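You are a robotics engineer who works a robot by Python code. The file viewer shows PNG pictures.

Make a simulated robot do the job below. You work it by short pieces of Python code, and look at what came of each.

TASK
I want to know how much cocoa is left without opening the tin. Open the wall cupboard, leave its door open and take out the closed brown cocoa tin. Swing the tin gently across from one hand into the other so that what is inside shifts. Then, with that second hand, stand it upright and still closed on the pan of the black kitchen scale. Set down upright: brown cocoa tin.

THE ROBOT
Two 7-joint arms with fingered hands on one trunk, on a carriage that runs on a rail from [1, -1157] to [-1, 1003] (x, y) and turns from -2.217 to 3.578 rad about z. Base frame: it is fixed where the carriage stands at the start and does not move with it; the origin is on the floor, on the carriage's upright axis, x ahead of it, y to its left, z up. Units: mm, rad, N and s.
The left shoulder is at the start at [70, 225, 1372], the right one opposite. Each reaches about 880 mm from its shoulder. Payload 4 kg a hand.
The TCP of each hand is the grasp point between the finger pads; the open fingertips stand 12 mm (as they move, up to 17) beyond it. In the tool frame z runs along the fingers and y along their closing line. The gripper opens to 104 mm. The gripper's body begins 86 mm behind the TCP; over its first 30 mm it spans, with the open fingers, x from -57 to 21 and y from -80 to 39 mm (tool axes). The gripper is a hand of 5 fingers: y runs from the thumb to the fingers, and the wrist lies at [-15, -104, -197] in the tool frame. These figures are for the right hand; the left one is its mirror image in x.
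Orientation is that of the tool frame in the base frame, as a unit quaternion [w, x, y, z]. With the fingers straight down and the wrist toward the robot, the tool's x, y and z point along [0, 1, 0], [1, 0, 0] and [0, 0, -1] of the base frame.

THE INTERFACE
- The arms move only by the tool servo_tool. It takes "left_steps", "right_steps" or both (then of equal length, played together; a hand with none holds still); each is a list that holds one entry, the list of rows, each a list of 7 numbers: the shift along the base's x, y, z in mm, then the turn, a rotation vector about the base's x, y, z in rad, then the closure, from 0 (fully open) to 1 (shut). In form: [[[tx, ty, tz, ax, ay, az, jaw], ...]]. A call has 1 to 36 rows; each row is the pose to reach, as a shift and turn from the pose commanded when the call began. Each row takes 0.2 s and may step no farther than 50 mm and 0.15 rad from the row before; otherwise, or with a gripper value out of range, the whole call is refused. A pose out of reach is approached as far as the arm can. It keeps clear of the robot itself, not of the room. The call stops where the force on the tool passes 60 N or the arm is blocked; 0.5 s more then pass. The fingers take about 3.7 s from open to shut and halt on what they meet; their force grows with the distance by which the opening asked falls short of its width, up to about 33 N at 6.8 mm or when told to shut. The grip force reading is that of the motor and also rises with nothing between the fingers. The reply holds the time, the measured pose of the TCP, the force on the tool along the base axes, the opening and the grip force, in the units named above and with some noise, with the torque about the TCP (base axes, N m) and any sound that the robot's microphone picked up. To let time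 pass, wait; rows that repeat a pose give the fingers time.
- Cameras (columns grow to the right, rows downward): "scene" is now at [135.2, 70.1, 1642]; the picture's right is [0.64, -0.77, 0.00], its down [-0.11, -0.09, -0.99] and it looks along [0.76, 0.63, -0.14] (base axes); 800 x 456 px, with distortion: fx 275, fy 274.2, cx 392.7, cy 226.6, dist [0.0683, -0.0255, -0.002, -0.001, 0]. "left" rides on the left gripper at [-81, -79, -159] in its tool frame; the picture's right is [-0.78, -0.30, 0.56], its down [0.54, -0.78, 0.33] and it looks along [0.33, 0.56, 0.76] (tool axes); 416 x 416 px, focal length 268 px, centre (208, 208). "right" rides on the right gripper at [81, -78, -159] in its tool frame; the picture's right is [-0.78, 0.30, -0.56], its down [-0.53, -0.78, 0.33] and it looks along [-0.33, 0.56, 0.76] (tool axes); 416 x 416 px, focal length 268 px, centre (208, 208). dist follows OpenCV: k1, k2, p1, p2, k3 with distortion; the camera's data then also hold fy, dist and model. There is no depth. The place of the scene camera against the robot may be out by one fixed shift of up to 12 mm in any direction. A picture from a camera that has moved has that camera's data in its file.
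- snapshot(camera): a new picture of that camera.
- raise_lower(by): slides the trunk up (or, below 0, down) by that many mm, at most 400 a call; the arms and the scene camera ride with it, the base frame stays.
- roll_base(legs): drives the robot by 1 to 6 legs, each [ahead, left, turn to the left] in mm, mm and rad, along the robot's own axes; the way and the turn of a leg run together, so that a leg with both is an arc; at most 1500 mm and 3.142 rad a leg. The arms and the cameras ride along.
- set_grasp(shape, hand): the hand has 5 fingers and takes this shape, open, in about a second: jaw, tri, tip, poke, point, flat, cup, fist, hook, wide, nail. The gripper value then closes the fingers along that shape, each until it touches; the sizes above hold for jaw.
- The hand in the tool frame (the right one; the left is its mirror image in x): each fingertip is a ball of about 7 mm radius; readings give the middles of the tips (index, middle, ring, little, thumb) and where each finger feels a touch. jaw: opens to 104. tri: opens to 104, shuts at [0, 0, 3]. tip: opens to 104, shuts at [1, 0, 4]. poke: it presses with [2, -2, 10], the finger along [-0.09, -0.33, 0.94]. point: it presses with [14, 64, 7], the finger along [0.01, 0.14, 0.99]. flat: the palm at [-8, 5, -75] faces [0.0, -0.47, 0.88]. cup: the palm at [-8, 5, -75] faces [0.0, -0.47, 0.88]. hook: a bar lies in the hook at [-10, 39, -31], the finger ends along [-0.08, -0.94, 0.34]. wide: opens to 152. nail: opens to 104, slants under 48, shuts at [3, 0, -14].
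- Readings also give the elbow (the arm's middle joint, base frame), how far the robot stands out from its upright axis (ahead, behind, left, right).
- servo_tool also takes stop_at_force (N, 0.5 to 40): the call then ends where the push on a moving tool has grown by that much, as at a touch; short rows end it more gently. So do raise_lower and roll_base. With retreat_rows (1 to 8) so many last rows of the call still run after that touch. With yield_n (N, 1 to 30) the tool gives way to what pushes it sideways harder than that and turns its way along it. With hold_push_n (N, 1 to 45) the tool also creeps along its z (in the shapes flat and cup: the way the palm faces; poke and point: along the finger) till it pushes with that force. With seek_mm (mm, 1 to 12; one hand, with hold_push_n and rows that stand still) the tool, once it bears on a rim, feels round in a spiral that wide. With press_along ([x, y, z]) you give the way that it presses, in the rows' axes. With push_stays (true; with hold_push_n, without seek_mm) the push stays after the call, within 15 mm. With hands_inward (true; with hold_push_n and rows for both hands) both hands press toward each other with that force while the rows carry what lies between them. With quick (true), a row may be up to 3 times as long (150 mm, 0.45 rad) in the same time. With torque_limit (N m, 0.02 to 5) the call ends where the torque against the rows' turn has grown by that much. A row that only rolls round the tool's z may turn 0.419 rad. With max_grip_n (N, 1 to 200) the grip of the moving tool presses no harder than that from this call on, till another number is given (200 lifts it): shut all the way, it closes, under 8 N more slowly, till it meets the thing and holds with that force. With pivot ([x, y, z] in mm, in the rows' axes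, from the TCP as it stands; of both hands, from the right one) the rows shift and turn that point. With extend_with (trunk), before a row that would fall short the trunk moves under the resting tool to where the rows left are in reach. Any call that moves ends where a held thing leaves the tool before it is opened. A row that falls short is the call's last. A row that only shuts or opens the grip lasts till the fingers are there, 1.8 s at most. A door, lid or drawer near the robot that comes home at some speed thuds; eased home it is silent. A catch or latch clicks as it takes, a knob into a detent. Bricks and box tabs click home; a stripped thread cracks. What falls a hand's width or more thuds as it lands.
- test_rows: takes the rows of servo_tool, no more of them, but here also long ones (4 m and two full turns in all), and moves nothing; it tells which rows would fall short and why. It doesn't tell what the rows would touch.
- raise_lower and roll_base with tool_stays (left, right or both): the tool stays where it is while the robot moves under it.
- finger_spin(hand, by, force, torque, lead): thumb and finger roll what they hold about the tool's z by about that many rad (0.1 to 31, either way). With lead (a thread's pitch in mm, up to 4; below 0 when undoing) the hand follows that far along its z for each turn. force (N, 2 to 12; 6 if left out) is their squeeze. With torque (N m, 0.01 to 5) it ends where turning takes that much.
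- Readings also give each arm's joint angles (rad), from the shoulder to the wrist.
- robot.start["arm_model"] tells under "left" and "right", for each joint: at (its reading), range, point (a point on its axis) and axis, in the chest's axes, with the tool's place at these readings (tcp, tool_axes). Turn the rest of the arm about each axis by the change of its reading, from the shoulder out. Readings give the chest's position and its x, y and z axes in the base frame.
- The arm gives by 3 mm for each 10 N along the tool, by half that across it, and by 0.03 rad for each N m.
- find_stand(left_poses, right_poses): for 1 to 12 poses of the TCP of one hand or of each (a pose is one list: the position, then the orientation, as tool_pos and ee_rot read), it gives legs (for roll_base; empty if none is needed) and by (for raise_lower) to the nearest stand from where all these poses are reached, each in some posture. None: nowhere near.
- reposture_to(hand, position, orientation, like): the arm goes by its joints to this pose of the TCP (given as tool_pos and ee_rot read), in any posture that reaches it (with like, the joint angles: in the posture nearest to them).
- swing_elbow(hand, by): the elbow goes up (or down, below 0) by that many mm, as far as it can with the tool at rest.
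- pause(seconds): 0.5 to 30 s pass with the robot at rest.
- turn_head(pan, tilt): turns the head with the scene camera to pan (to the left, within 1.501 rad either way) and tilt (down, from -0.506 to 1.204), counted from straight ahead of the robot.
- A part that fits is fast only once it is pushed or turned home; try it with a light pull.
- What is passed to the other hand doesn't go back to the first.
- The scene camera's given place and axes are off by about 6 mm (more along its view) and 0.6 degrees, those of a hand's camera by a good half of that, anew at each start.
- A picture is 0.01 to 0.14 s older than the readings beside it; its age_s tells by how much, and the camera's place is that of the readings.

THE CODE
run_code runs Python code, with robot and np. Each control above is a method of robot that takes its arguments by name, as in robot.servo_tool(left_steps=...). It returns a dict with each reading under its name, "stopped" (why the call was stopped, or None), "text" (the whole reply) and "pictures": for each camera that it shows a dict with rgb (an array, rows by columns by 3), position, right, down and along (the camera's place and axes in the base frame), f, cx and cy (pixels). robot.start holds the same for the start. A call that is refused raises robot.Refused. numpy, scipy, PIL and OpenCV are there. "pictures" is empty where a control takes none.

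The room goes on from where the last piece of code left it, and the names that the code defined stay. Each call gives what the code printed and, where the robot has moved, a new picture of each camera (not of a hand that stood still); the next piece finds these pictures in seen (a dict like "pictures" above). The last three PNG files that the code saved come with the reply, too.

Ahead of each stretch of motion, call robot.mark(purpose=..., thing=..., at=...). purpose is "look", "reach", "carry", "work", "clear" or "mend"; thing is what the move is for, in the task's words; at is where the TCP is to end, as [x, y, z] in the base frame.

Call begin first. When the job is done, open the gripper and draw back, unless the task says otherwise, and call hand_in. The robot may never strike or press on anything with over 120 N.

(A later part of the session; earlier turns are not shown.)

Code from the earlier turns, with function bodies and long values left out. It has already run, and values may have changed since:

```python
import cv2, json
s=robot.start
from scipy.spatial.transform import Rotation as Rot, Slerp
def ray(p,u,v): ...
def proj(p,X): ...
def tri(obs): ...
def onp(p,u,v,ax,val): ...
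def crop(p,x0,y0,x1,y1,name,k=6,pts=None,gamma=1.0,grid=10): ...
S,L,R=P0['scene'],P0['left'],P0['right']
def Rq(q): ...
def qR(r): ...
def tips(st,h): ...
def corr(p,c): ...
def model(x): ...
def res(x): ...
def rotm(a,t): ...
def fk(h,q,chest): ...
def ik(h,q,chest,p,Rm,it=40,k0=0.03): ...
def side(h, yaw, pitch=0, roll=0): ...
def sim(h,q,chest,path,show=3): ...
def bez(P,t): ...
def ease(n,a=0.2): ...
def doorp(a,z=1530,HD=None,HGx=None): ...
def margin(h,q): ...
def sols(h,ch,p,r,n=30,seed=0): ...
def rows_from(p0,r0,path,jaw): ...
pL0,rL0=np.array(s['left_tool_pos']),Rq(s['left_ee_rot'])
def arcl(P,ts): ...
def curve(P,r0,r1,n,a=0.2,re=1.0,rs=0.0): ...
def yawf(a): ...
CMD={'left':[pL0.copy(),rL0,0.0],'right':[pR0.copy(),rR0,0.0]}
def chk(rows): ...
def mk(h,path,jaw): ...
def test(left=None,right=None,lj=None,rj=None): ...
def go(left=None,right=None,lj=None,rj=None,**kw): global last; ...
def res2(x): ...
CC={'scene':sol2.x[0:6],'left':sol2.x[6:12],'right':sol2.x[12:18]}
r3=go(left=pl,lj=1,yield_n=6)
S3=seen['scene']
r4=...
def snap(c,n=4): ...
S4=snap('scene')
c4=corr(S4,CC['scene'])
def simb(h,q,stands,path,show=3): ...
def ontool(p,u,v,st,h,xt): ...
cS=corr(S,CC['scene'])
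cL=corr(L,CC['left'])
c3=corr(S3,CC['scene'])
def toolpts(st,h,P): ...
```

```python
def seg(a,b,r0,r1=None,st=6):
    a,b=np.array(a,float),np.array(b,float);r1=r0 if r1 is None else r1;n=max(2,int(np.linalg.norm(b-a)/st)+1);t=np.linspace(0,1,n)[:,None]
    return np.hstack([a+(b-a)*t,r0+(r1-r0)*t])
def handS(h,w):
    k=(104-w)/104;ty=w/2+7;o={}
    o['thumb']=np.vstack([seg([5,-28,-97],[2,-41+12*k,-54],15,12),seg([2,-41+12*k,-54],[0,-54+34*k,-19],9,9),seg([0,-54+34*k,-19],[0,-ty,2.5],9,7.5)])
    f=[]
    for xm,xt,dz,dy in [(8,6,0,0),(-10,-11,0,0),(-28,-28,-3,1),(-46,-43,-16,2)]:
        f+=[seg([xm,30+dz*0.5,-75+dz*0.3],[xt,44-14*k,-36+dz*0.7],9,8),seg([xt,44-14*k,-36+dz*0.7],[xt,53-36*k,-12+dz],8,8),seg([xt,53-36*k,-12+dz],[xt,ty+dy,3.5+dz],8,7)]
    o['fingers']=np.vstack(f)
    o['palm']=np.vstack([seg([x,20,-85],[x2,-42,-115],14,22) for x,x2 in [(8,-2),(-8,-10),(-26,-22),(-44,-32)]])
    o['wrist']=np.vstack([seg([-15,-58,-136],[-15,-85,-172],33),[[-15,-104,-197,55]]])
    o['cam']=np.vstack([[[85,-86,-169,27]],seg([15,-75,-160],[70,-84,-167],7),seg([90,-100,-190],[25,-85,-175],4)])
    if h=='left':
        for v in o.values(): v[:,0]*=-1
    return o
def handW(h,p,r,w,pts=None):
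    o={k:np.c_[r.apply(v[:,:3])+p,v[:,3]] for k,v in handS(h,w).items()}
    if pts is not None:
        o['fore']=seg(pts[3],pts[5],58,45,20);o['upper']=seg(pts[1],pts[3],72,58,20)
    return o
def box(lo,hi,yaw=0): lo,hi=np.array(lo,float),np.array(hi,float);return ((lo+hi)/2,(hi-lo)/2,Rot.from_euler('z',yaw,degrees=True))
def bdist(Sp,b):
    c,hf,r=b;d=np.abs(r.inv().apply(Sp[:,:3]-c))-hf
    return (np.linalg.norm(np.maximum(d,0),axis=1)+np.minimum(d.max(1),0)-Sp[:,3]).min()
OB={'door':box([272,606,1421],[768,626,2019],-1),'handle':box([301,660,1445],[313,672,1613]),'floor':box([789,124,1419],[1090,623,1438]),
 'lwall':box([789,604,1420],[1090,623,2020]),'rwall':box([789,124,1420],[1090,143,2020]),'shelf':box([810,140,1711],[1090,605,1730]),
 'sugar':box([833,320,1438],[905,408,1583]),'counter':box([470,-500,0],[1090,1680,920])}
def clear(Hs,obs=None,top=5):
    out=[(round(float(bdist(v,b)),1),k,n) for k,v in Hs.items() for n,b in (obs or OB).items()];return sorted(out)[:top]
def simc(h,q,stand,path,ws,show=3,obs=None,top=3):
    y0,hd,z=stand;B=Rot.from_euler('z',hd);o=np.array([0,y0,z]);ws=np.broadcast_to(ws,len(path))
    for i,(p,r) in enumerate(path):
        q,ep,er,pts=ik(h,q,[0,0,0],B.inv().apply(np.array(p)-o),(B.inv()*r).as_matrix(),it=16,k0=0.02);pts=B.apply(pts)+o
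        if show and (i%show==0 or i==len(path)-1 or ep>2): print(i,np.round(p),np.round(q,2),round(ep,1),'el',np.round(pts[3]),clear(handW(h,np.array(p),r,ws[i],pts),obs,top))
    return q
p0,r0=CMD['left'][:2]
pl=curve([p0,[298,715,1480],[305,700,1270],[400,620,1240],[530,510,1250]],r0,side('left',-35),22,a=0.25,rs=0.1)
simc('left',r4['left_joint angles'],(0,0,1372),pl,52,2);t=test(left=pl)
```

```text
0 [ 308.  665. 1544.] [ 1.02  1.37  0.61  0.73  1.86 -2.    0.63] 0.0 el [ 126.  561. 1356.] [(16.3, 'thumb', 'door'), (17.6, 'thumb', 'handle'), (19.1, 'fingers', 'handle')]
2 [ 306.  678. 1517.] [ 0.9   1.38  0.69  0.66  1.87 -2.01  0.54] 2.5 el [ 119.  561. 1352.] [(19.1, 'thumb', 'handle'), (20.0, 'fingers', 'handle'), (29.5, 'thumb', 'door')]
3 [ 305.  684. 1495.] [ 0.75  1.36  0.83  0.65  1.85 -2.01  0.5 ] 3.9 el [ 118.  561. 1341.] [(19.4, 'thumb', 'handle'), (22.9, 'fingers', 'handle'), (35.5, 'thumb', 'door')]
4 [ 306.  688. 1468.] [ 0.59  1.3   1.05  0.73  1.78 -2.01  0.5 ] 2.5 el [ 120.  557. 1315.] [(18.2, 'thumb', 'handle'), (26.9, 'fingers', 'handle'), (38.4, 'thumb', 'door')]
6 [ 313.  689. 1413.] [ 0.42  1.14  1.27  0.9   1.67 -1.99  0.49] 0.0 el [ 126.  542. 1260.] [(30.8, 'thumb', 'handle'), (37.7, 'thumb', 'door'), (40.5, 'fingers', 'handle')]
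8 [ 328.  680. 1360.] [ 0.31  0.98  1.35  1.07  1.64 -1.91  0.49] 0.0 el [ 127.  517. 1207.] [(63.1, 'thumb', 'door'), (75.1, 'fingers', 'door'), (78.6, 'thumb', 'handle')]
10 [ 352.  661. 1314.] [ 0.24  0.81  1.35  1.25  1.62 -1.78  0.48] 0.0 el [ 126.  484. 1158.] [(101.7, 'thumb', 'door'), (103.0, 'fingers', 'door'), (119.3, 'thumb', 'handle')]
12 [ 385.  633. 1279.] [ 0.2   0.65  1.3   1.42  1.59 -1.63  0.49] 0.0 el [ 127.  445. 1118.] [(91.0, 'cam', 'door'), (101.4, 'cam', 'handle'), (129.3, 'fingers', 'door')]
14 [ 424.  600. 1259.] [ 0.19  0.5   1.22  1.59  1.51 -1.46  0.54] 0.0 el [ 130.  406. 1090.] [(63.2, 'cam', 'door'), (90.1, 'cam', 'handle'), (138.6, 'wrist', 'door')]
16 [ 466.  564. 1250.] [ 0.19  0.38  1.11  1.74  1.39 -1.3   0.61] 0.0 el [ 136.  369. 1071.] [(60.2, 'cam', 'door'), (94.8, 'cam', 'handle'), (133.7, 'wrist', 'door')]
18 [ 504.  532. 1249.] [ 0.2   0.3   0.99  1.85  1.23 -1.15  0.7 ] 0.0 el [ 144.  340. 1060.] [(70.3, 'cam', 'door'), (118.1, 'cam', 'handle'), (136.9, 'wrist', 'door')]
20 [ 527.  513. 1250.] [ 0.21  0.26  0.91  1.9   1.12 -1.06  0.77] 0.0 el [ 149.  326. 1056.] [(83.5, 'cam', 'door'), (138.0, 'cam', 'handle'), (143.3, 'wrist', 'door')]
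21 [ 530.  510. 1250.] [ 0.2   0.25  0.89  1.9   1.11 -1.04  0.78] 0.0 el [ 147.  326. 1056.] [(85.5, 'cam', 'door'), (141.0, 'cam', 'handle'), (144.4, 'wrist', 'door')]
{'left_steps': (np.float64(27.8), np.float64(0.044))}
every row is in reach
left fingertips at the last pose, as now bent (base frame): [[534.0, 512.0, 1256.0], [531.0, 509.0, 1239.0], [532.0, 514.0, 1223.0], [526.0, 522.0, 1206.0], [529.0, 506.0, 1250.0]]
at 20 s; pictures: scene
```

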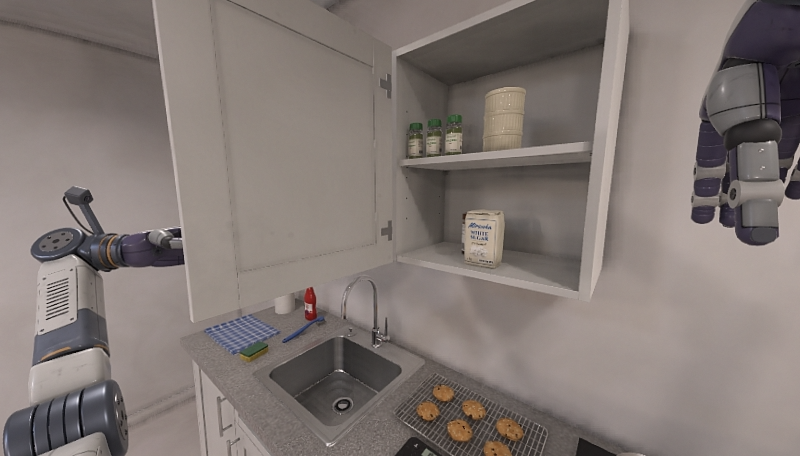

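```python
robot.mark(purpose='clear',thing='door of the wall cupboard',at=[530,510,1250])
r5=go(left=[(p0,r0)]+pl,lj=[0.52]+list(np.linspace(0.5,0,len(pl))))
```

```text
t: 26.0
left_tool_pos: [530.4, 509.6, 1249.7]
left_ee_rot: [0.673, 0.213, 0.674, -0.219]
left_force: [-1.3, -0.1, -0.6]
left_wrist_torque: [0.01, 0.01, 0.0]
left_gripper_width: 97.9
left_finger_force: 0.1
left_shape: jaw
left_fingertips: [[-6.3, 57.8, 3.0], [10.8, 59.6, 4.2], [28.1, 59.2, 0.2], [43.2, 56.8, -18.9], [0.8, -59.2, 2.0]]
left_joint angles: [0.208, 0.258, 0.897, 1.897, 1.112, -1.059, 0.784]
left_elbow: [147.8, 326.7, 1058.1]
right_tool_pos: [451.0, 26.8, 1620.3]
right_ee_rot: [0.0, 0.707, 0.707, -0.001]
right_force: [0.3, -0.8, 0.7]
right_wrist_torque: [0.0, 0.0, -0.07]
right_gripper_width: 103.5
right_finger_force: 0.1
right_shape: jaw
right_fingertips: [[5.6, 57.4, 2.7], [-10.7, 58.7, 3.5], [-28.0, 59.5, 0.1], [-42.7, 56.3, -19.0], [-0.2, -58.7, 1.3]]
right_joint angles: [2.354, 0.084, -1.162, 1.15, 1.529, -2.011, 1.086]
right_elbow: [307.0, -233.4, 1618.7]
left joints allow a turn about the tool's z of: [3.316, -2.967]
trunk travel left (down, up): [-867.0, 73.0]
robot x, y, heading: [4.0, 2.1, -0.002]
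stands out: [578.0, 228.0, 1223.0, 1377.0]
chest position: [-0.3, 0.0, 1371.9]
chest axes: [[1.0, 0.0, 0.0], [0.0, 1.0, 0.0001], [0.0, -0.0001, 1.0]]
head pan, tilt: [0.689, 0.136]
at 26 s; pictures: scene, left
```

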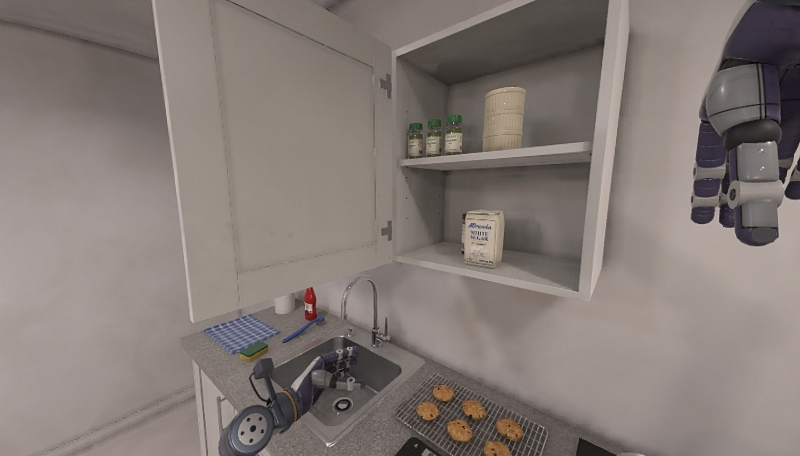

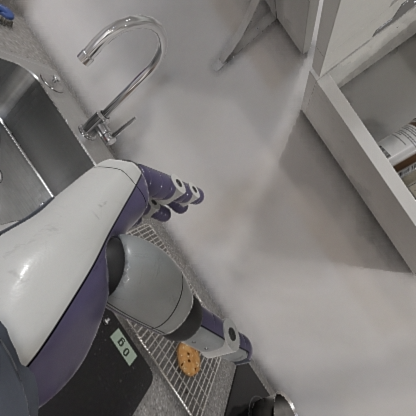

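```python
L5=snap('left');c5=corr(L5,CC['left'])
pts=[[935,460,1565],[955,470,1565],[955,470,1520],[850,408,1581],[835,403,1500],[789,604,1438],[789,450,1438],[789,450,1420]]
print(proj(c5,pts),c5['position'])
crop(L5,356,100,416,220,'a.png',10,gamma=0.7,pts=proj(c5,pts))
crop(L5,70,280,240,416,'b.png',6,gamma=0.6)
```

```text
[[432.067 115.259]
 [423.379 112.299]
 [397.986 127.997]
 [495.041 129.566]
 [441.222 166.17 ]
 [328.571  73.242]
 [391.429 165.169]
 [378.477 172.643]] [ 357.179  537.905 1334.592]
at 26 s; pictures: a.png, b.png
```

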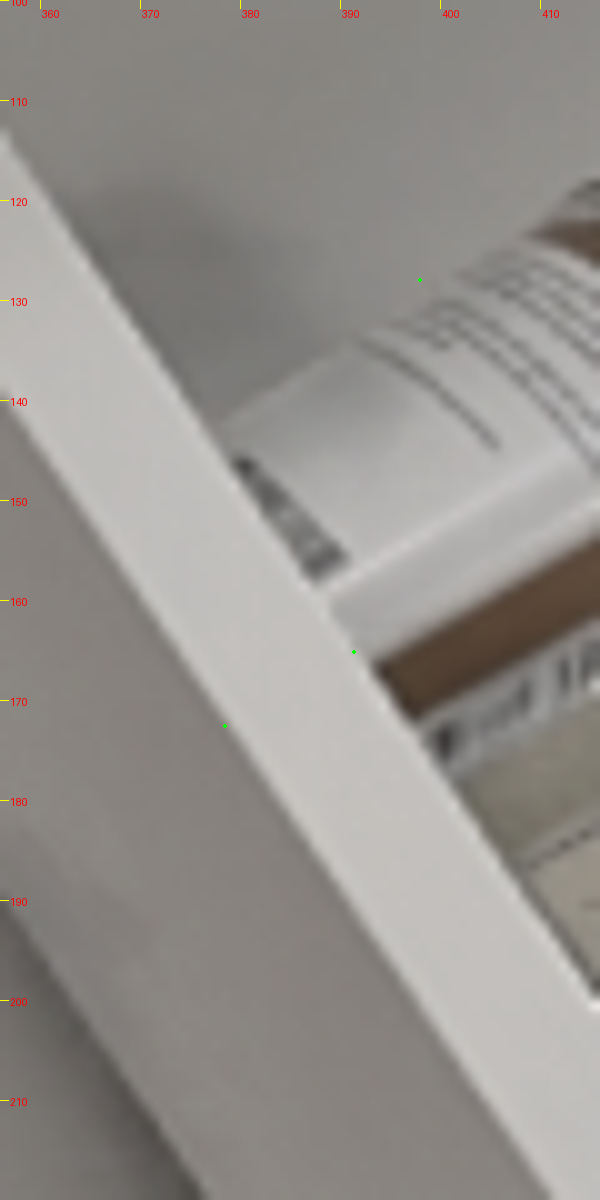

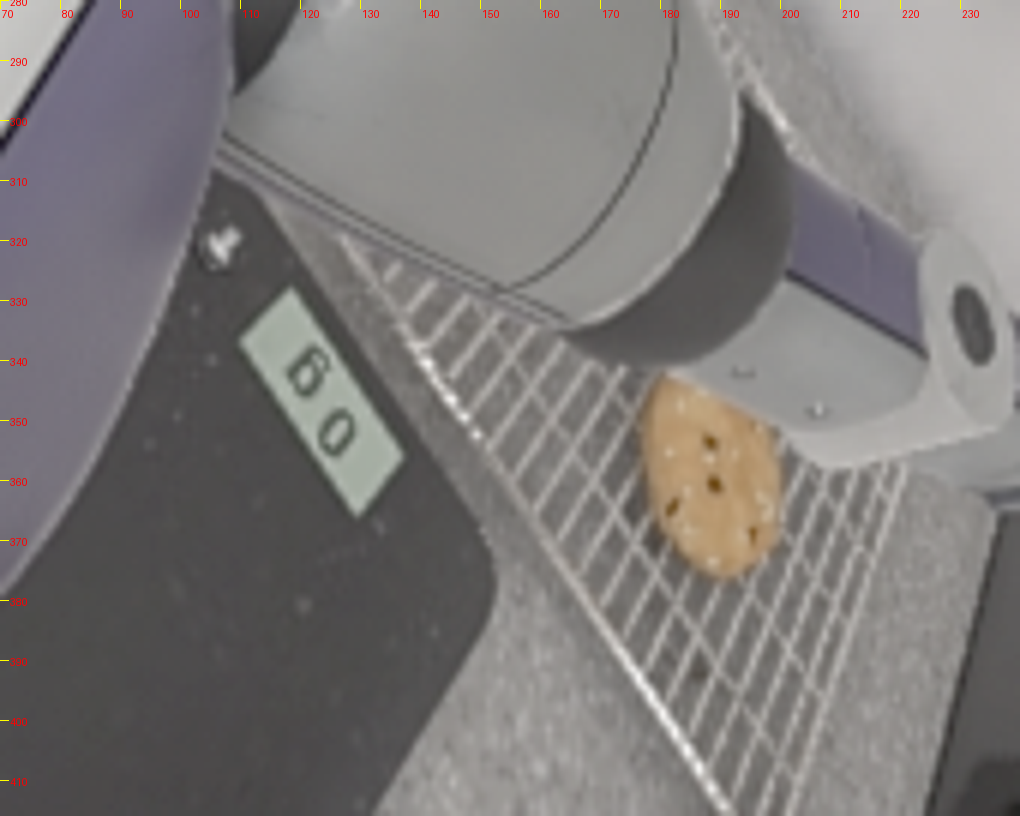

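```python
def az(p,u,v):
    o,d=ray(p,u,v);return o[:2],d[:2]/np.linalg.norm(d[:2])
for uv in [(400,129),(379,141.7),(402,177.5),(415,170),(409,186.5)]:
    o,d=az(c5,*uv);print(uv,np.degrees(np.arctan2(d[1],d[0])),[round(o[1]+d[1]/d[0]*(x-o[0]),1) for x in (835,900,950)])
for rad in (30,34,38,42):
    A=[];b=[]
    for o,d in (az(c5,400,129),az(c4,461.9,235)):
        n=np.array([d[1],-d[0]]);A.append(n);b.append(n@o+rad)
    print(rad,np.linalg.solve(A,b))
print('sym',tri([(cS,416,445.6),(cL,274.5,224.2),(c5,106.8,320.7)]))
print('disp',tri([(cL,278.5,217.7),(c5,118.5,327.6),(cS,425.8,447.7)]),tri([(cL,293,209.3),(c5,137.3,356)]),tri([(cL,296.6,214.5),(c5,129.7,366.2)]),tri([(cL,281.5,224),(c5,109.7,336.7)]))
```

```text
(400, 129) -6.81295110157549 [np.float64(480.8), np.float64(473.1), np.float64(467.1)]
(379, 141.7) -6.77834432290794 [np.float64(481.1), np.float64(473.4), np.float64(467.4)]
(402, 177.5) -14.272924919032736 [np.float64(416.4), np.float64(399.8), np.float64(387.1)]
(415, 170) -14.229656296667972 [np.float64(416.7), np.float64(400.3), np.float64(387.6)]
(409, 186.5) -16.1873661208355 [np.float64(399.2), np.float64(380.3), np.float64(365.8)]
30 [953.048 436.502]
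34 [953.724 432.393]
38 [954.4   428.283]
42 [955.076 424.174]
sym (array([714.442, 477.962, 932.33 ]), [0.4, 0.7, 0.5])
disp (array([728.854, 454.155, 930.509]), [0.8, 0.4, 0.5]) (array([728.084, 392.968, 930.777]), [0.6, 0.6]) (array([704.098, 391.988, 929.385]), [1.0, 1.0]) (array([699.327, 454.634, 934.701]), [0.6, 0.6])
at 26 s; pictures: none, as the robot has not moved
```

```python
OB['sugar']=box([833,320,1438],[901,404,1583])
print('spout',tri([(c4,344,318),(c5,82,59)]))
for y0,hd in [(300,-0.5),(320,-0.45)]:
    B=Rot.from_euler('z',hd);p0=B.apply(CMD['left'][0])+[0,y0,0];r0=B*CMD['left'][1]
    pl=curve([p0,[660,490,1400],[640,500,1520],[800,500,1512]],r0,side('left',-35),10)+curve([[800,500,1512],[900,500,1512],[963,440,1512]],side('left',-35),side('left',-45),8)
    print(y0,hd);simc('left',r5['left_joint angles'],(y0,hd,1372),pl,104,1)
```

```text
spout (array([ 844.015,  931.241, 1113.709]), [1.3, 1.3])
300 -0.5
0 [ 705.  493. 1265.] [ 0.2   0.26  0.89  1.95  1.06 -1.05  0.85] 0.0 el [ 287.  517. 1057.] [(44.1, 'cam', 'door'), (113.4, 'upper', 'door'), (116.0, 'wrist', 'door')]
1 [ 694.  493. 1301.] [ 0.22  0.28  0.88  2.06  0.94 -1.08  1.01] 0.0 el [ 294.  521. 1060.] [(9.6, 'cam', 'door'), (79.7, 'wrist', 'door'), (89.8, 'fore', 'door')]
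2 [ 683.  493. 1341.] [ 0.26  0.32  0.85  2.16  0.82 -1.15  1.17] 0.0 el [ 310.  526. 1068.] [(-5.8, 'cam', 'door'), (40.3, 'wrist', 'door'), (50.4, 'fore', 'door')]
3 [ 676.  494. 1382.] [ 0.32  0.38  0.82  2.23  0.7  -1.24  1.31] 0.0 el [ 334.  534. 1082.] [(3.0, 'wrist', 'door'), (3.6, 'cam', 'door'), (13.0, 'fore', 'door')]
4 [ 674.  495. 1422.] [ 0.41  0.46  0.76  2.26  0.6  -1.33  1.43] 0.0 el [ 365.  544. 1105.] [(-21.6, 'wrist', 'door'), (-11.5, 'fore', 'door'), (12.5, 'cam', 'door')]
5 [ 683.  496. 1462.] [ 0.53  0.55  0.67  2.23  0.5  -1.4   1.53] 0.0 el [ 397.  554. 1136.] [(-14.1, 'wrist', 'door'), (-4.0, 'fore', 'door'), (18.4, 'palm', 'door')]
6 [ 709.  498. 1494.] [ 0.65  0.61  0.55  2.14  0.4  -1.41  1.58] 0.0 el [ 423.  558. 1166.] [(-4.0, 'wrist', 'door'), (3.4, 'fore', 'door'), (18.9, 'palm', 'door')]
7 [ 747.  500. 1509.] [ 0.74  0.63  0.45  2.01  0.3  -1.35  1.61] 0.0 el [ 440.  553. 1186.] [(6.8, 'wrist', 'door'), (11.9, 'fore', 'door'), (20.1, 'palm', 'door')]
8 [ 784.  500. 1512.] [ 0.81  0.62  0.38  1.89  0.2  -1.27  1.62] 0.0 el [ 451.  543. 1197.] [(17.5, 'wrist', 'door'), (22.0, 'palm', 'door'), (22.3, 'fore', 'door')]
9 [ 800.  500. 1512.] [ 0.83  0.61  0.35  1.84  0.16 -1.24  1.63] 0.0 el [ 455.  537. 1201.] [(22.2, 'wrist', 'door'), (23.0, 'fingers', 'floor'), (23.0, 'palm', 'door')]
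10 [ 812.  500. 1512.] [ 0.85  0.61  0.35  1.79  0.17 -1.2   1.61] 0.0 el [ 458.  535. 1205.] [(19.5, 'wrist', 'door'), (21.8, 'fingers', 'floor'), (22.3, 'palm', 'door')]
11 [ 838.  498. 1512.] [ 0.9   0.61  0.33  1.68  0.2  -1.13  1.58] 0.0 el [ 464.  532. 1215.] [(15.6, 'wrist', 'door'), (16.8, 'palm', 'floor'), (19.1, 'fingers', 'floor')]
12 [ 863.  493. 1512.] [ 0.95  0.61  0.3   1.57  0.22 -1.06  1.54] 0.0 el [ 471.  527. 1227.] [(14.1, 'wrist', 'door'), (16.0, 'palm', 'floor'), (19.0, 'fingers', 'floor')]
13 [ 888.  486. 1512.] [ 1.    0.61  0.27  1.45  0.25 -0.99  1.51] 0.0 el [ 478.  522. 1240.] [(15.3, 'wrist', 'door'), (16.0, 'palm', 'floor'), (19.0, 'fingers', 'floor')]
14 [ 911.  476. 1512.] [ 1.07  0.6   0.24  1.33  0.27 -0.93  1.47] 0.0 el [ 485.  515. 1255.] [(16.0, 'palm', 'floor'), (18.8, 'thumb', 'sugar'), (19.0, 'fingers', 'floor')]
15 [ 934.  463. 1512.] [ 1.13  0.59  0.2   1.21  0.29 -0.86  1.43] 0.0 el [ 492.  506. 1270.] [(7.0, 'thumb', 'sugar'), (16.0, 'palm', 'floor'), (19.0, 'fingers', 'floor')]
16 [ 954.  448. 1512.] [ 1.2   0.57  0.17  1.08  0.31 -0.79  1.39] 0.0 el [ 498.  497. 1288.] [(3.5, 'thumb', 'sugar'), (16.0, 'palm', 'floor'), (19.0, 'fingers', 'floor')]
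17 [ 963.  440. 1512.] [ 1.23  0.56  0.16  1.02  0.32 -0.76  1.36] 0.0 el [ 500.  492. 1296.] [(6.3, 'thumb', 'sugar'), (15.6, 'wrist', 'floor'), (16.0, 'palm', 'floor')]
320 -0.45
0 [ 695.  543. 1265.] [ 0.21  0.25  0.88  1.95  1.05 -1.05  0.85] 0.0 el [ 276.  548. 1056.] [(47.2, 'cam', 'door'), (97.4, 'upper', 'door'), (119.9, 'wrist', 'door')]
1 [ 687.  531. 1300.] [ 0.23  0.26  0.84  2.07  0.91 -1.07  1.02] 0.0 el [ 284.  546. 1059.] [(8.9, 'cam', 'door'), (81.5, 'wrist', 'door'), (91.6, 'fore', 'door')]
2 [ 679.  520. 1339.] [ 0.28  0.28  0.79  2.17  0.76 -1.14  1.18] 0.0 el [ 302.  545. 1066.] [(-26.8, 'cam', 'door'), (41.6, 'wrist', 'door'), (51.6, 'fore', 'door')]
3 [ 673.  511. 1380.] [ 0.37  0.33  0.73  2.24  0.62 -1.23  1.32] 0.0 el [ 329.  546. 1080.] [(-8.7, 'cam', 'door'), (1.9, 'wrist', 'door'), (11.9, 'fore', 'door')]
4 [ 672.  505. 1421.] [ 0.48  0.38  0.64  2.27  0.49 -1.33  1.44] 0.0 el [ 362.  549. 1103.] [(-24.9, 'wrist', 'door'), (-14.8, 'fore', 'door'), (7.1, 'cam', 'door')]
5 [ 681.  501. 1461.] [ 0.61  0.45  0.54  2.24  0.38 -1.41  1.52] 0.0 el [ 397.  552. 1134.] [(-14.1, 'wrist', 'door'), (-4.0, 'fore', 'door'), (15.2, 'palm', 'door')]
6 [ 707.  499. 1493.] [ 0.74  0.49  0.44  2.14  0.28 -1.42  1.56] 0.0 el [ 425.  550. 1164.] [(-2.0, 'wrist', 'door'), (6.5, 'fore', 'door'), (18.6, 'palm', 'door')]
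7 [ 746.  500. 1509.] [ 0.82  0.5   0.36  2.01  0.19 -1.36  1.58] 0.0 el [ 441.  543. 1185.] [(8.4, 'wrist', 'door'), (15.6, 'fore', 'door'), (20.4, 'palm', 'door')]
8 [ 784.  500. 1512.] [ 0.88  0.48  0.31  1.87  0.1  -1.27  1.59] 0.0 el [ 450.  534. 1197.] [(18.0, 'wrist', 'door'), (22.1, 'palm', 'door'), (23.4, 'fingers', 'floor')]
9 [ 800.  500. 1512.] [ 0.9   0.47  0.29  1.82  0.07 -1.23  1.59] 0.0 el [ 454.  529. 1202.] [(22.2, 'wrist', 'door'), (23.0, 'fingers', 'floor'), (23.0, 'palm', 'door')]
10 [ 812.  500. 1512.] [ 0.92  0.47  0.29  1.77  0.08 -1.2   1.58] 0.0 el [ 456.  528. 1206.] [(19.5, 'wrist', 'door'), (21.8, 'fingers', 'floor'), (22.3, 'palm', 'door')]
11 [ 838.  498. 1512.] [ 0.96  0.48  0.28  1.66  0.11 -1.13  1.55] 0.0 el [ 462.  526. 1217.] [(15.6, 'wrist', 'door'), (16.8, 'palm', 'floor'), (19.1, 'fingers', 'floor')]
12 [ 863.  493. 1512.] [ 1.01  0.48  0.26  1.55  0.14 -1.06  1.52] 0.0 el [ 468.  524. 1229.] [(14.1, 'wrist', 'door'), (16.0, 'palm', 'floor'), (19.0, 'fingers', 'floor')]
13 [ 888.  486. 1512.] [ 1.06  0.48  0.24  1.43  0.16 -0.98  1.49] 0.0 el [ 475.  520. 1243.] [(15.3, 'wrist', 'door'), (16.0, 'palm', 'floor'), (19.0, 'fingers', 'floor')]
14 [ 911.  476. 1512.] [ 1.12  0.48  0.21  1.3   0.19 -0.91  1.46] 0.0 el [ 481.  515. 1258.] [(16.0, 'palm', 'floor'), (18.8, 'thumb', 'sugar'), (19.0, 'fingers', 'floor')]
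15 [ 934.  463. 1512.] [ 1.18  0.47  0.19  1.17  0.21 -0.84  1.43] 0.0 el [ 487.  508. 1275.] [(7.0, 'thumb', 'sugar'), (16.0, 'palm', 'floor'), (19.0, 'fingers', 'floor')]
16 [ 954.  448. 1512.] [ 1.25  0.45  0.16  1.04  0.23 -0.76  1.39] 0.0 el [ 492.  501. 1294.] [(3.5, 'thumb', 'sugar'), (16.0, 'palm', 'floor'), (19.0, 'fingers', 'floor')]
17 [ 963.  440. 1512.] [ 1.28  0.45  0.15  0.97  0.24 -0.73  1.37] 0.0 el [ 494.  497. 1303.] [(6.3, 'thumb', 'sugar'), (15.6, 'wrist', 'floor'), (16.0, 'palm', 'floor')]
at 26 s; pictures: none, as the robot has not moved
```

```python
robot.mark(purpose='reach',thing='brown cocoa tin',at=[710,453,1250])
r6=robot.roll_base(legs=[[0,260,0],[0,0,-0.5]]);print(r6['text']);last=r6
def sync(st):
    for h in CMD: CMD[h][0]=np.array(st[h+'_tool_pos']);CMD[h][1]=Rq(st[h+'_ee_rot'])
sync(r6)
```

```text
t: 29.1
left_tool_pos: [707.7, 453.7, 1250.5]
left_ee_rot: [0.597, 0.372, 0.601, -0.378]
left_force: [0.5, 0.3, 0.3]
left_wrist_torque: [0.0, 0.0, -0.01]
left_gripper_width: 98.2
left_finger_force: 0.1
left_shape: jaw
left_fingertips: [[-6.3, 57.8, 3.0], [10.8, 59.6, 4.2], [28.1, 59.2, 0.2], [43.2, 56.8, -18.9], [0.8, -59.2, 2.0]]
left_joint angles: [0.208, 0.258, 0.899, 1.895, 1.112, -1.059, 0.784]
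left_elbow: [290.2, 472.6, 1057.3]
right_tool_pos: [407.7, 65.0, 1620.2]
right_ee_rot: [-0.001, 0.86, 0.51, 0.0]
right_force: [0.3, -0.4, 0.3]
right_wrist_torque: [0.01, 0.03, 0.02]
right_gripper_width: 103.5
right_finger_force: 0.1
right_shape: jaw
right_fingertips: [[5.6, 57.4, 2.7], [-10.7, 58.7, 3.5], [-28.0, 59.5, 0.1], [-42.7, 56.3, -19.0], [-0.2, -58.7, 1.3]]
right_joint angles: [2.354, 0.086, -1.162, 1.15, 1.529, -2.009, 1.087]
right_elbow: [156.1, -92.8, 1617.1]
trunk travel left (down, up): [-867.0, 73.0]
robot x, y, heading: [0.3, 255.9, -0.5]
stands out: [894.0, 572.0, 906.0, 1498.0]
chest position: [-0.1, 258.1, 1372.0]
chest axes: [[0.8783, -0.4781, -0.0003], [0.4781, 0.8783, 0.0012], [-0.0003, -0.0012, 1.0]]
head pan, tilt: [0.688, 0.136]
at 29 s; pictures: scene, right, left
```

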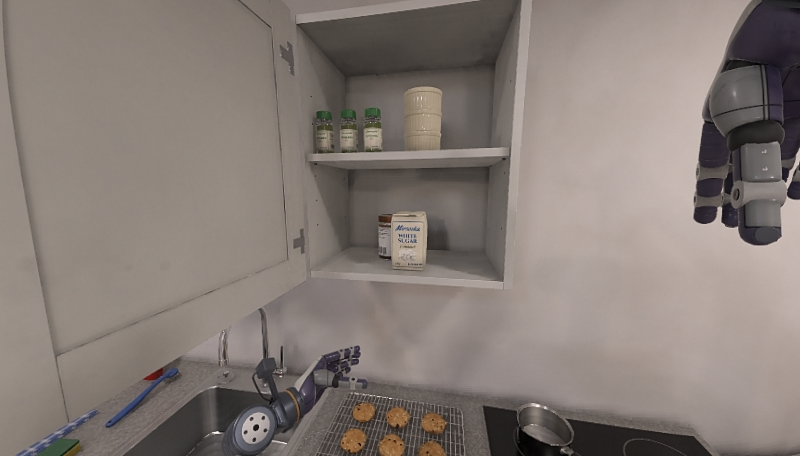

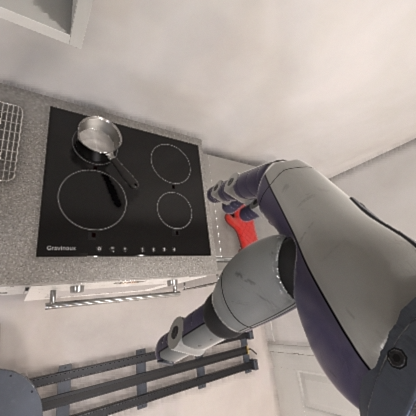

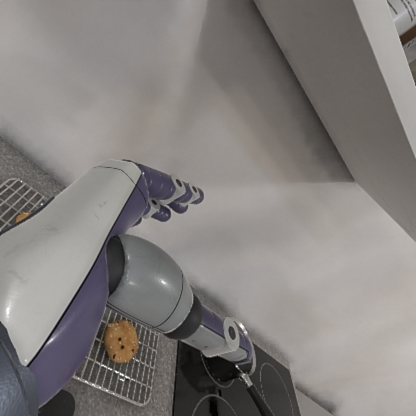

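```python
S6=snap('scene');c6=corr(S6,CC['scene']);L6=seen['left']
def circ(c,r,z,n=36): a=np.linspace(0,2*np.pi,n,endpoint=False);return np.c_[c[0]+r*np.cos(a),c[1]+r*np.sin(a),np.full(n,z)]
pts=np.vstack([circ([954,430],37,1438,16),circ([954,430],37,1566,16),[[789,604,1438],[789,143,1438],[833,404,1438],[833,320,1438]]])
crop(S6,360,200,445,285,'a.png',11,gamma=0.7,pts=proj(c6,pts));print(proj(c6,pts[-4:]))
print('door bottom',onp(c6,306,280,2,1421),onp(c6,70,422,2,1421),onp(c6,2,454,2,1421))
p0,r0=CMD['left'][:2]
pl=curve([p0,[660,460,1380],[630,495,1520],[740,490,1514],[800,485,1514]],r0,side('left',-30),18,a=0.25,re=0.7)
ST=(257,-0.499,1372)
simc('left',r6['left_joint angles'],ST,pl,104,1);t=test(left=pl)
```

```text
[[308.839 270.678]
 [501.294 281.798]
 [389.692 269.619]
 [422.501 271.39 ]]
door bottom [ 767.359  600.653 1421.   ] [ 343.885  613.587 1421.   ] [ 297.939  626.609 1421.   ]
0 [ 706.  454. 1254.] [ 0.19  0.26  0.9   1.92  1.1  -1.05  0.82] 0.0 el [ 284.  476. 1056.] [(62.5, 'cam', 'door'), (126.9, 'wrist', 'door'), (136.9, 'fore', 'door')]
1 [ 702.  455. 1266.] [ 0.19  0.26  0.89  1.98  1.03 -1.04  0.89] 0.0 el [ 282.  476. 1055.] [(55.5, 'cam', 'door'), (116.6, 'wrist', 'door'), (126.7, 'fore', 'door')]
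2 [ 696.  456. 1284.] [ 0.19  0.25  0.88  2.05  0.93 -1.04  0.99] 0.0 el [ 282.  473. 1055.] [(47.6, 'cam', 'door'), (101.8, 'wrist', 'door'), (111.8, 'fore', 'door')]
3 [ 689.  458. 1306.] [ 0.21  0.25  0.87  2.14  0.8  -1.06  1.1 ] 0.0 el [ 287.  468. 1056.] [(43.9, 'cam', 'door'), (85.2, 'wrist', 'door'), (95.3, 'fore', 'door')]
4 [ 683.  461. 1329.] [ 0.24  0.25  0.85  2.21  0.66 -1.11  1.21] 0.0 el [ 296.  464. 1059.] [(48.0, 'cam', 'door'), (70.2, 'wrist', 'door'), (80.3, 'fore', 'door')]
5 [ 677.  464. 1353.] [ 0.29  0.26  0.82  2.27  0.54 -1.17  1.3 ] 0.0 el [ 311.  461. 1065.] [(57.1, 'cam', 'door'), (58.6, 'wrist', 'door'), (68.7, 'fore', 'door')]
6 [ 673.  467. 1377.] [ 0.34  0.29  0.79  2.31  0.43 -1.24  1.37] 0.0 el [ 329.  461. 1074.] [(51.0, 'wrist', 'door'), (61.1, 'fore', 'door'), (61.3, 'palm', 'door')]
7 [ 670.  471. 1401.] [ 0.4   0.33  0.75  2.34  0.33 -1.31  1.43] 0.0 el [ 349.  462. 1086.] [(47.9, 'wrist', 'door'), (52.5, 'palm', 'door'), (55.6, 'fingers', 'door')]
8 [ 671.  475. 1425.] [ 0.47  0.37  0.7   2.34  0.25 -1.38  1.47] 0.0 el [ 371.  466. 1101.] [(49.5, 'wrist', 'door'), (50.3, 'palm', 'door'), (52.6, 'fingers', 'door')]
9 [ 674.  479. 1449.] [ 0.55  0.42  0.65  2.32  0.18 -1.44  1.51] 0.0 el [ 393.  469. 1120.] [(48.7, 'palm', 'door'), (50.5, 'fingers', 'door'), (54.1, 'wrist', 'door')]
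10 [ 683.  483. 1471.] [ 0.63  0.46  0.6   2.28  0.13 -1.48  1.53] 0.0 el [ 413.  473. 1140.] [(46.7, 'palm', 'door'), (48.1, 'fingers', 'door'), (57.2, 'wrist', 'door')]
11 [ 698.  486. 1490.] [ 0.7   0.5   0.55  2.22  0.1  -1.48  1.54] 0.0 el [ 429.  475. 1158.] [(44.4, 'palm', 'door'), (45.5, 'fingers', 'door'), (57.6, 'wrist', 'door')]
12 [ 719.  488. 1503.] [ 0.76  0.52  0.52  2.13  0.09 -1.45  1.53] 0.0 el [ 440.  475. 1173.] [(42.3, 'palm', 'door'), (43.4, 'fingers', 'door'), (47.5, 'fingers', 'floor')]
13 [ 742.  488. 1510.] [ 0.8   0.53  0.49  2.04  0.08 -1.4   1.53] 0.0 el [ 448.  473. 1184.] [(33.1, 'fingers', 'floor'), (41.5, 'palm', 'door'), (42.6, 'fingers', 'door')]
14 [ 765.  487. 1513.] [ 0.83  0.53  0.46  1.96  0.07 -1.35  1.53] 0.0 el [ 454.  470. 1191.] [(25.6, 'fingers', 'floor'), (41.7, 'palm', 'door'), (42.8, 'fingers', 'door')]
15 [ 784.  486. 1514.] [ 0.86  0.53  0.45  1.9   0.06 -1.3   1.52] 0.0 el [ 458.  467. 1197.] [(25.1, 'fingers', 'floor'), (42.4, 'palm', 'door'), (43.5, 'fingers', 'door')]
16 [ 796.  485. 1514.] [ 0.88  0.52  0.44  1.85  0.05 -1.26  1.52] 0.0 el [ 460.  464. 1200.] [(25.0, 'fingers', 'floor'), (43.1, 'palm', 'door'), (44.2, 'fingers', 'door')]
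17 [ 800.  485. 1514.] [ 0.89  0.52  0.43  1.83  0.04 -1.25  1.52] 0.0 el [ 461.  462. 1202.] [(25.0, 'fingers', 'floor'), (43.4, 'palm', 'door'), (44.5, 'fingers', 'door')]
{'left_steps': (np.float64(24.5), np.float64(0.073))}
every row is in reach
left fingertips at the last pose, as now bent (base frame): [[833.0, 534.0, 1519.0], [835.0, 535.0, 1502.0], [831.0, 537.0, 1485.0], [814.0, 545.0, 1470.0], [773.0, 433.0, 1513.0]]
at 29 s; pictures: scene, a.png
```

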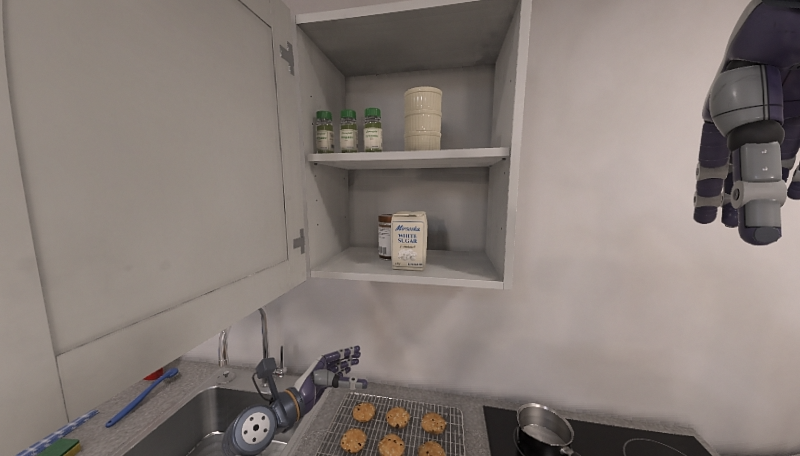

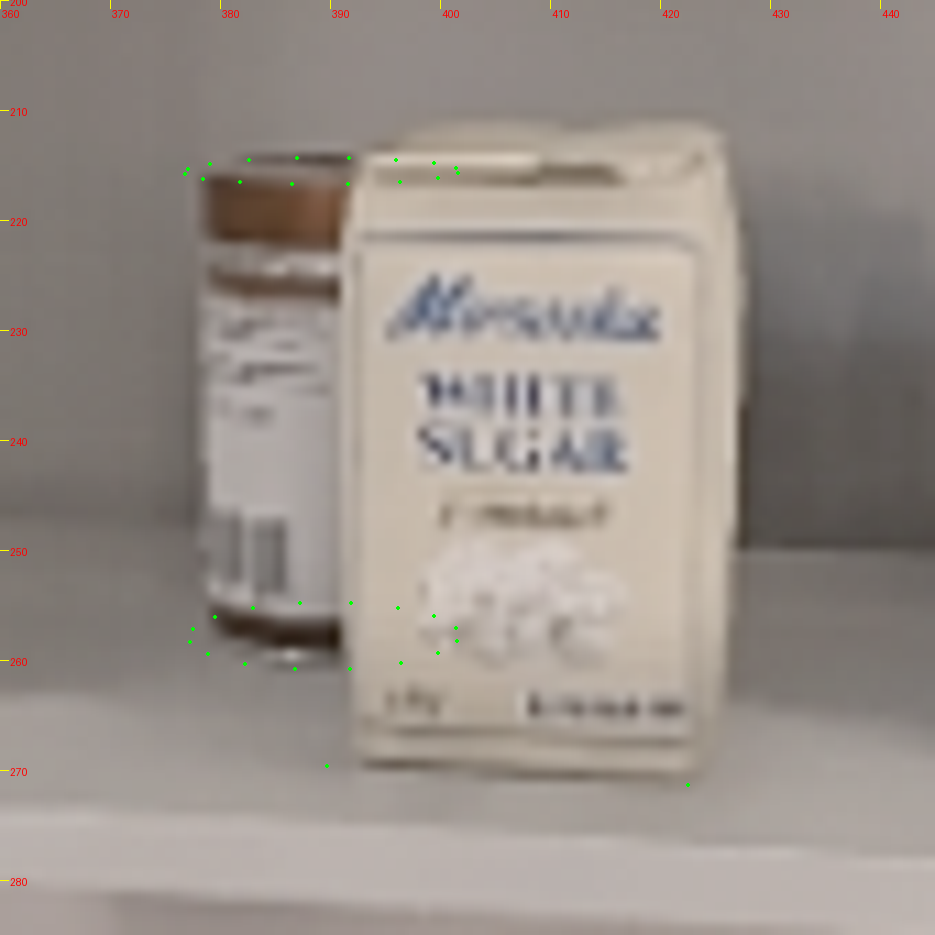

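```python
pl=curve([p0,[655,460,1390],[615,492,1545],[750,490,1533],[840,484,1533]],r0,side('left',-32),19,a=0.25,re=0.65)
simc('left',r6['left_joint angles'],ST,pl,104,3);t=test(left=pl)
if t['text'].startswith('every row'):
    robot.mark(purpose='reach',thing='brown cocoa tin',at=[954,430,1533])
    r7=go(left=pl,lj=0)
```

```text
0 [ 706.  454. 1255.] [ 0.19  0.26  0.9   1.92  1.1  -1.05  0.82] 0.0 el [ 285.  476. 1056.] [(62.3, 'cam', 'door'), (126.7, 'wrist', 'door'), (136.7, 'fore', 'door')]
3 [ 687.  458. 1309.] [ 0.21  0.26  0.87  2.14  0.81 -1.07  1.11] 0.0 el [ 288.  472. 1057.] [(40.7, 'cam', 'door'), (81.3, 'wrist', 'door'), (91.3, 'fore', 'door')]
6 [ 668.  466. 1387.] [ 0.35  0.33  0.79  2.32  0.47 -1.27  1.4 ] 0.0 el [ 335.  472. 1079.] [(42.0, 'wrist', 'door'), (52.1, 'fore', 'door'), (56.5, 'palm', 'door')]
9 [ 671.  478. 1467.] [ 0.58  0.5   0.64  2.31  0.24 -1.49  1.55] 0.0 el [ 404.  489. 1135.] [(47.9, 'palm', 'door'), (48.6, 'wrist', 'door'), (50.1, 'fingers', 'door')]
12 [ 725.  486. 1522.] [ 0.79  0.6   0.48  2.08  0.16 -1.46  1.58] 0.0 el [ 448.  496. 1191.] [(41.1, 'palm', 'door'), (42.7, 'fingers', 'door'), (48.7, 'wrist', 'door')]
15 [ 803.  486. 1533.] [ 0.92  0.6   0.39  1.79  0.12 -1.27  1.55] 0.0 el [ 467.  485. 1219.] [(40.1, 'palm', 'door'), (41.7, 'fingers', 'door'), (44.1, 'fingers', 'floor')]
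18 [ 840.  484. 1533.] [ 0.98  0.58  0.35  1.65  0.09 -1.17  1.53] 0.0 el [ 475.  475. 1232.] [(28.7, 'thumb', 'sugar'), (38.1, 'palm', 'floor'), (40.3, 'fingers', 'floor')]
{'left_steps': (np.float64(27.0), np.float64(0.07))}
every row is in reach
left fingertips at the last pose, as now bent (base frame): [[874.0, 532.0, 1538.0], [876.0, 533.0, 1521.0], [873.0, 535.0, 1504.0], [856.0, 543.0, 1489.0], [812.0, 433.0, 1532.0]]
t: 33.5
left_tool_pos: [843.0, 485.6, 1532.2]
left_ee_rot: [0.679, 0.198, 0.68, -0.195]
left_force: [0.3, 0.6, -0.5]
left_wrist_torque: [0.01, 0.0, 0.01]
left_gripper_width: 98.2
left_finger_force: 0.0
left_shape: jaw
left_fingertips: [[-6.3, 57.8, 3.0], [10.8, 59.6, 4.2], [28.1, 59.2, 0.2], [43.2, 56.8, -18.9], [0.8, -59.2, 2.0]]
left_joint angles: [1.005, 0.525, 0.398, 1.644, 0.066, -1.168, 1.463]
left_elbow: [475.2, 458.1, 1232.9]
right_tool_pos: [409.1, 67.7, 1620.5]
right_ee_rot: [0.0, 0.859, 0.512, 0.0]
right_force: [0.6, 0.1, 0.1]
right_wrist_torque: [0.02, -0.01, 0.01]
right_gripper_width: 103.5
right_finger_force: 0.1
right_shape: jaw
right_fingertips: [[5.6, 57.4, 2.7], [-10.7, 58.7, 3.5], [-28.0, 59.5, 0.1], [-42.7, 56.3, -19.0], [-0.2, -58.7, 1.3]]
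right_joint angles: [2.354, 0.086, -1.162, 1.154, 1.529, -2.009, 1.087]
right_elbow: [156.1, -92.8, 1617.1]
left joints allow a turn about the tool's z of: [6.283, -2.618]
trunk travel left (down, up): [-867.0, 73.0]
robot x, y, heading: [0.3, 255.9, -0.499]
stands out: [893.0, 571.0, 906.0, 1498.0]
chest position: [-0.5, 259.5, 1371.3]
chest axes: [[0.8786, -0.4775, 0.0001], [0.4775, 0.8786, 0.0001], [-0.0001, 0.0, 1.0]]
head pan, tilt: [0.689, 0.136]
at 33 s; pictures: scene, left
```

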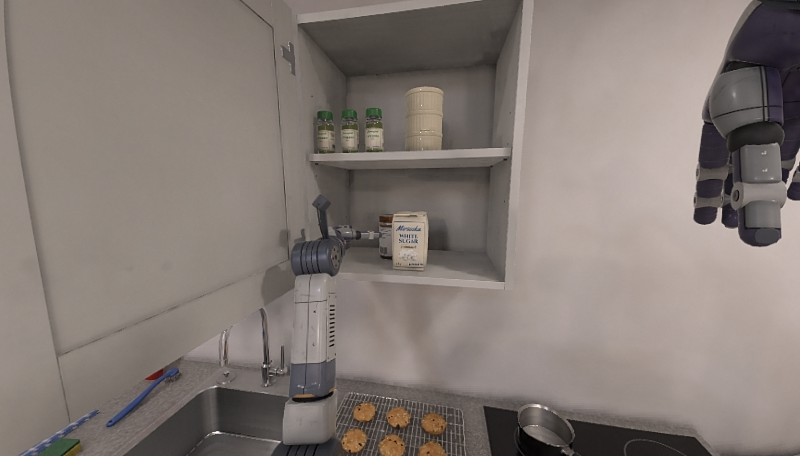

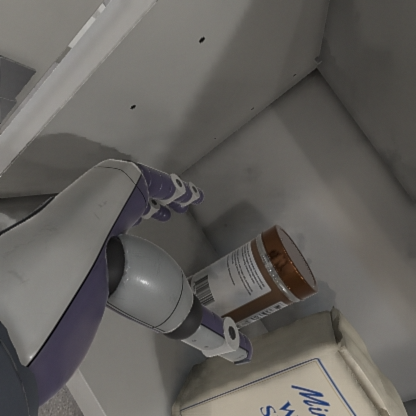

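```python
L7=snap('left');c7=corr(L7,CC['left']);S7=snap('scene')
def rect(c,target,f=900,W=900,H=800):
    o=np.array(c['position']);a=np.array(target,float)-o;dz=a[2]/np.hypot(a[0],a[1]);a[2]=0;a/=np.linalg.norm(a);dn=np.array([0,0,-1.]);rt=np.cross(dn,a)
    v=dict(position=o,right=rt,down=dn,along=a,f=f,cx=W/2,cy=H/2+f*dz)
    uu,vv=np.meshgrid(np.arange(W)+.5,np.arange(H)+.5);X=o+((uu-v['cx'])/f)[...,None]*rt+((vv-v['cy'])/f)[...,None]*dn+a
    m=(proj(c,X.reshape(-1,3)).reshape(H,W,2)-0.5).astype(np.float32)
    v['rgb']=cv2.remap(c['rgb'],m[...,0],m[...,1],cv2.INTER_CUBIC);return v
v7=rect(c7,[930,410,1510],f=1100,W=1000,H=900)
pts=np.vstack([circ([954,430],37,1438,24),circ([954,430],37,1566,24),[[901,404,1438],[901,404,1533],[833,404,1438],[833,404,1533]]])
crop(v7,0,0,1000,900,'a.png',1,gamma=0.7,pts=proj(v7,pts),grid=50)
crop(L7,180,210,350,350,'b.png',7,gamma=0.7)
print(c7['position'])
```

```text
[ 666.057  501.408 1617.381]
at 33 s; pictures: a.png, b.png
```

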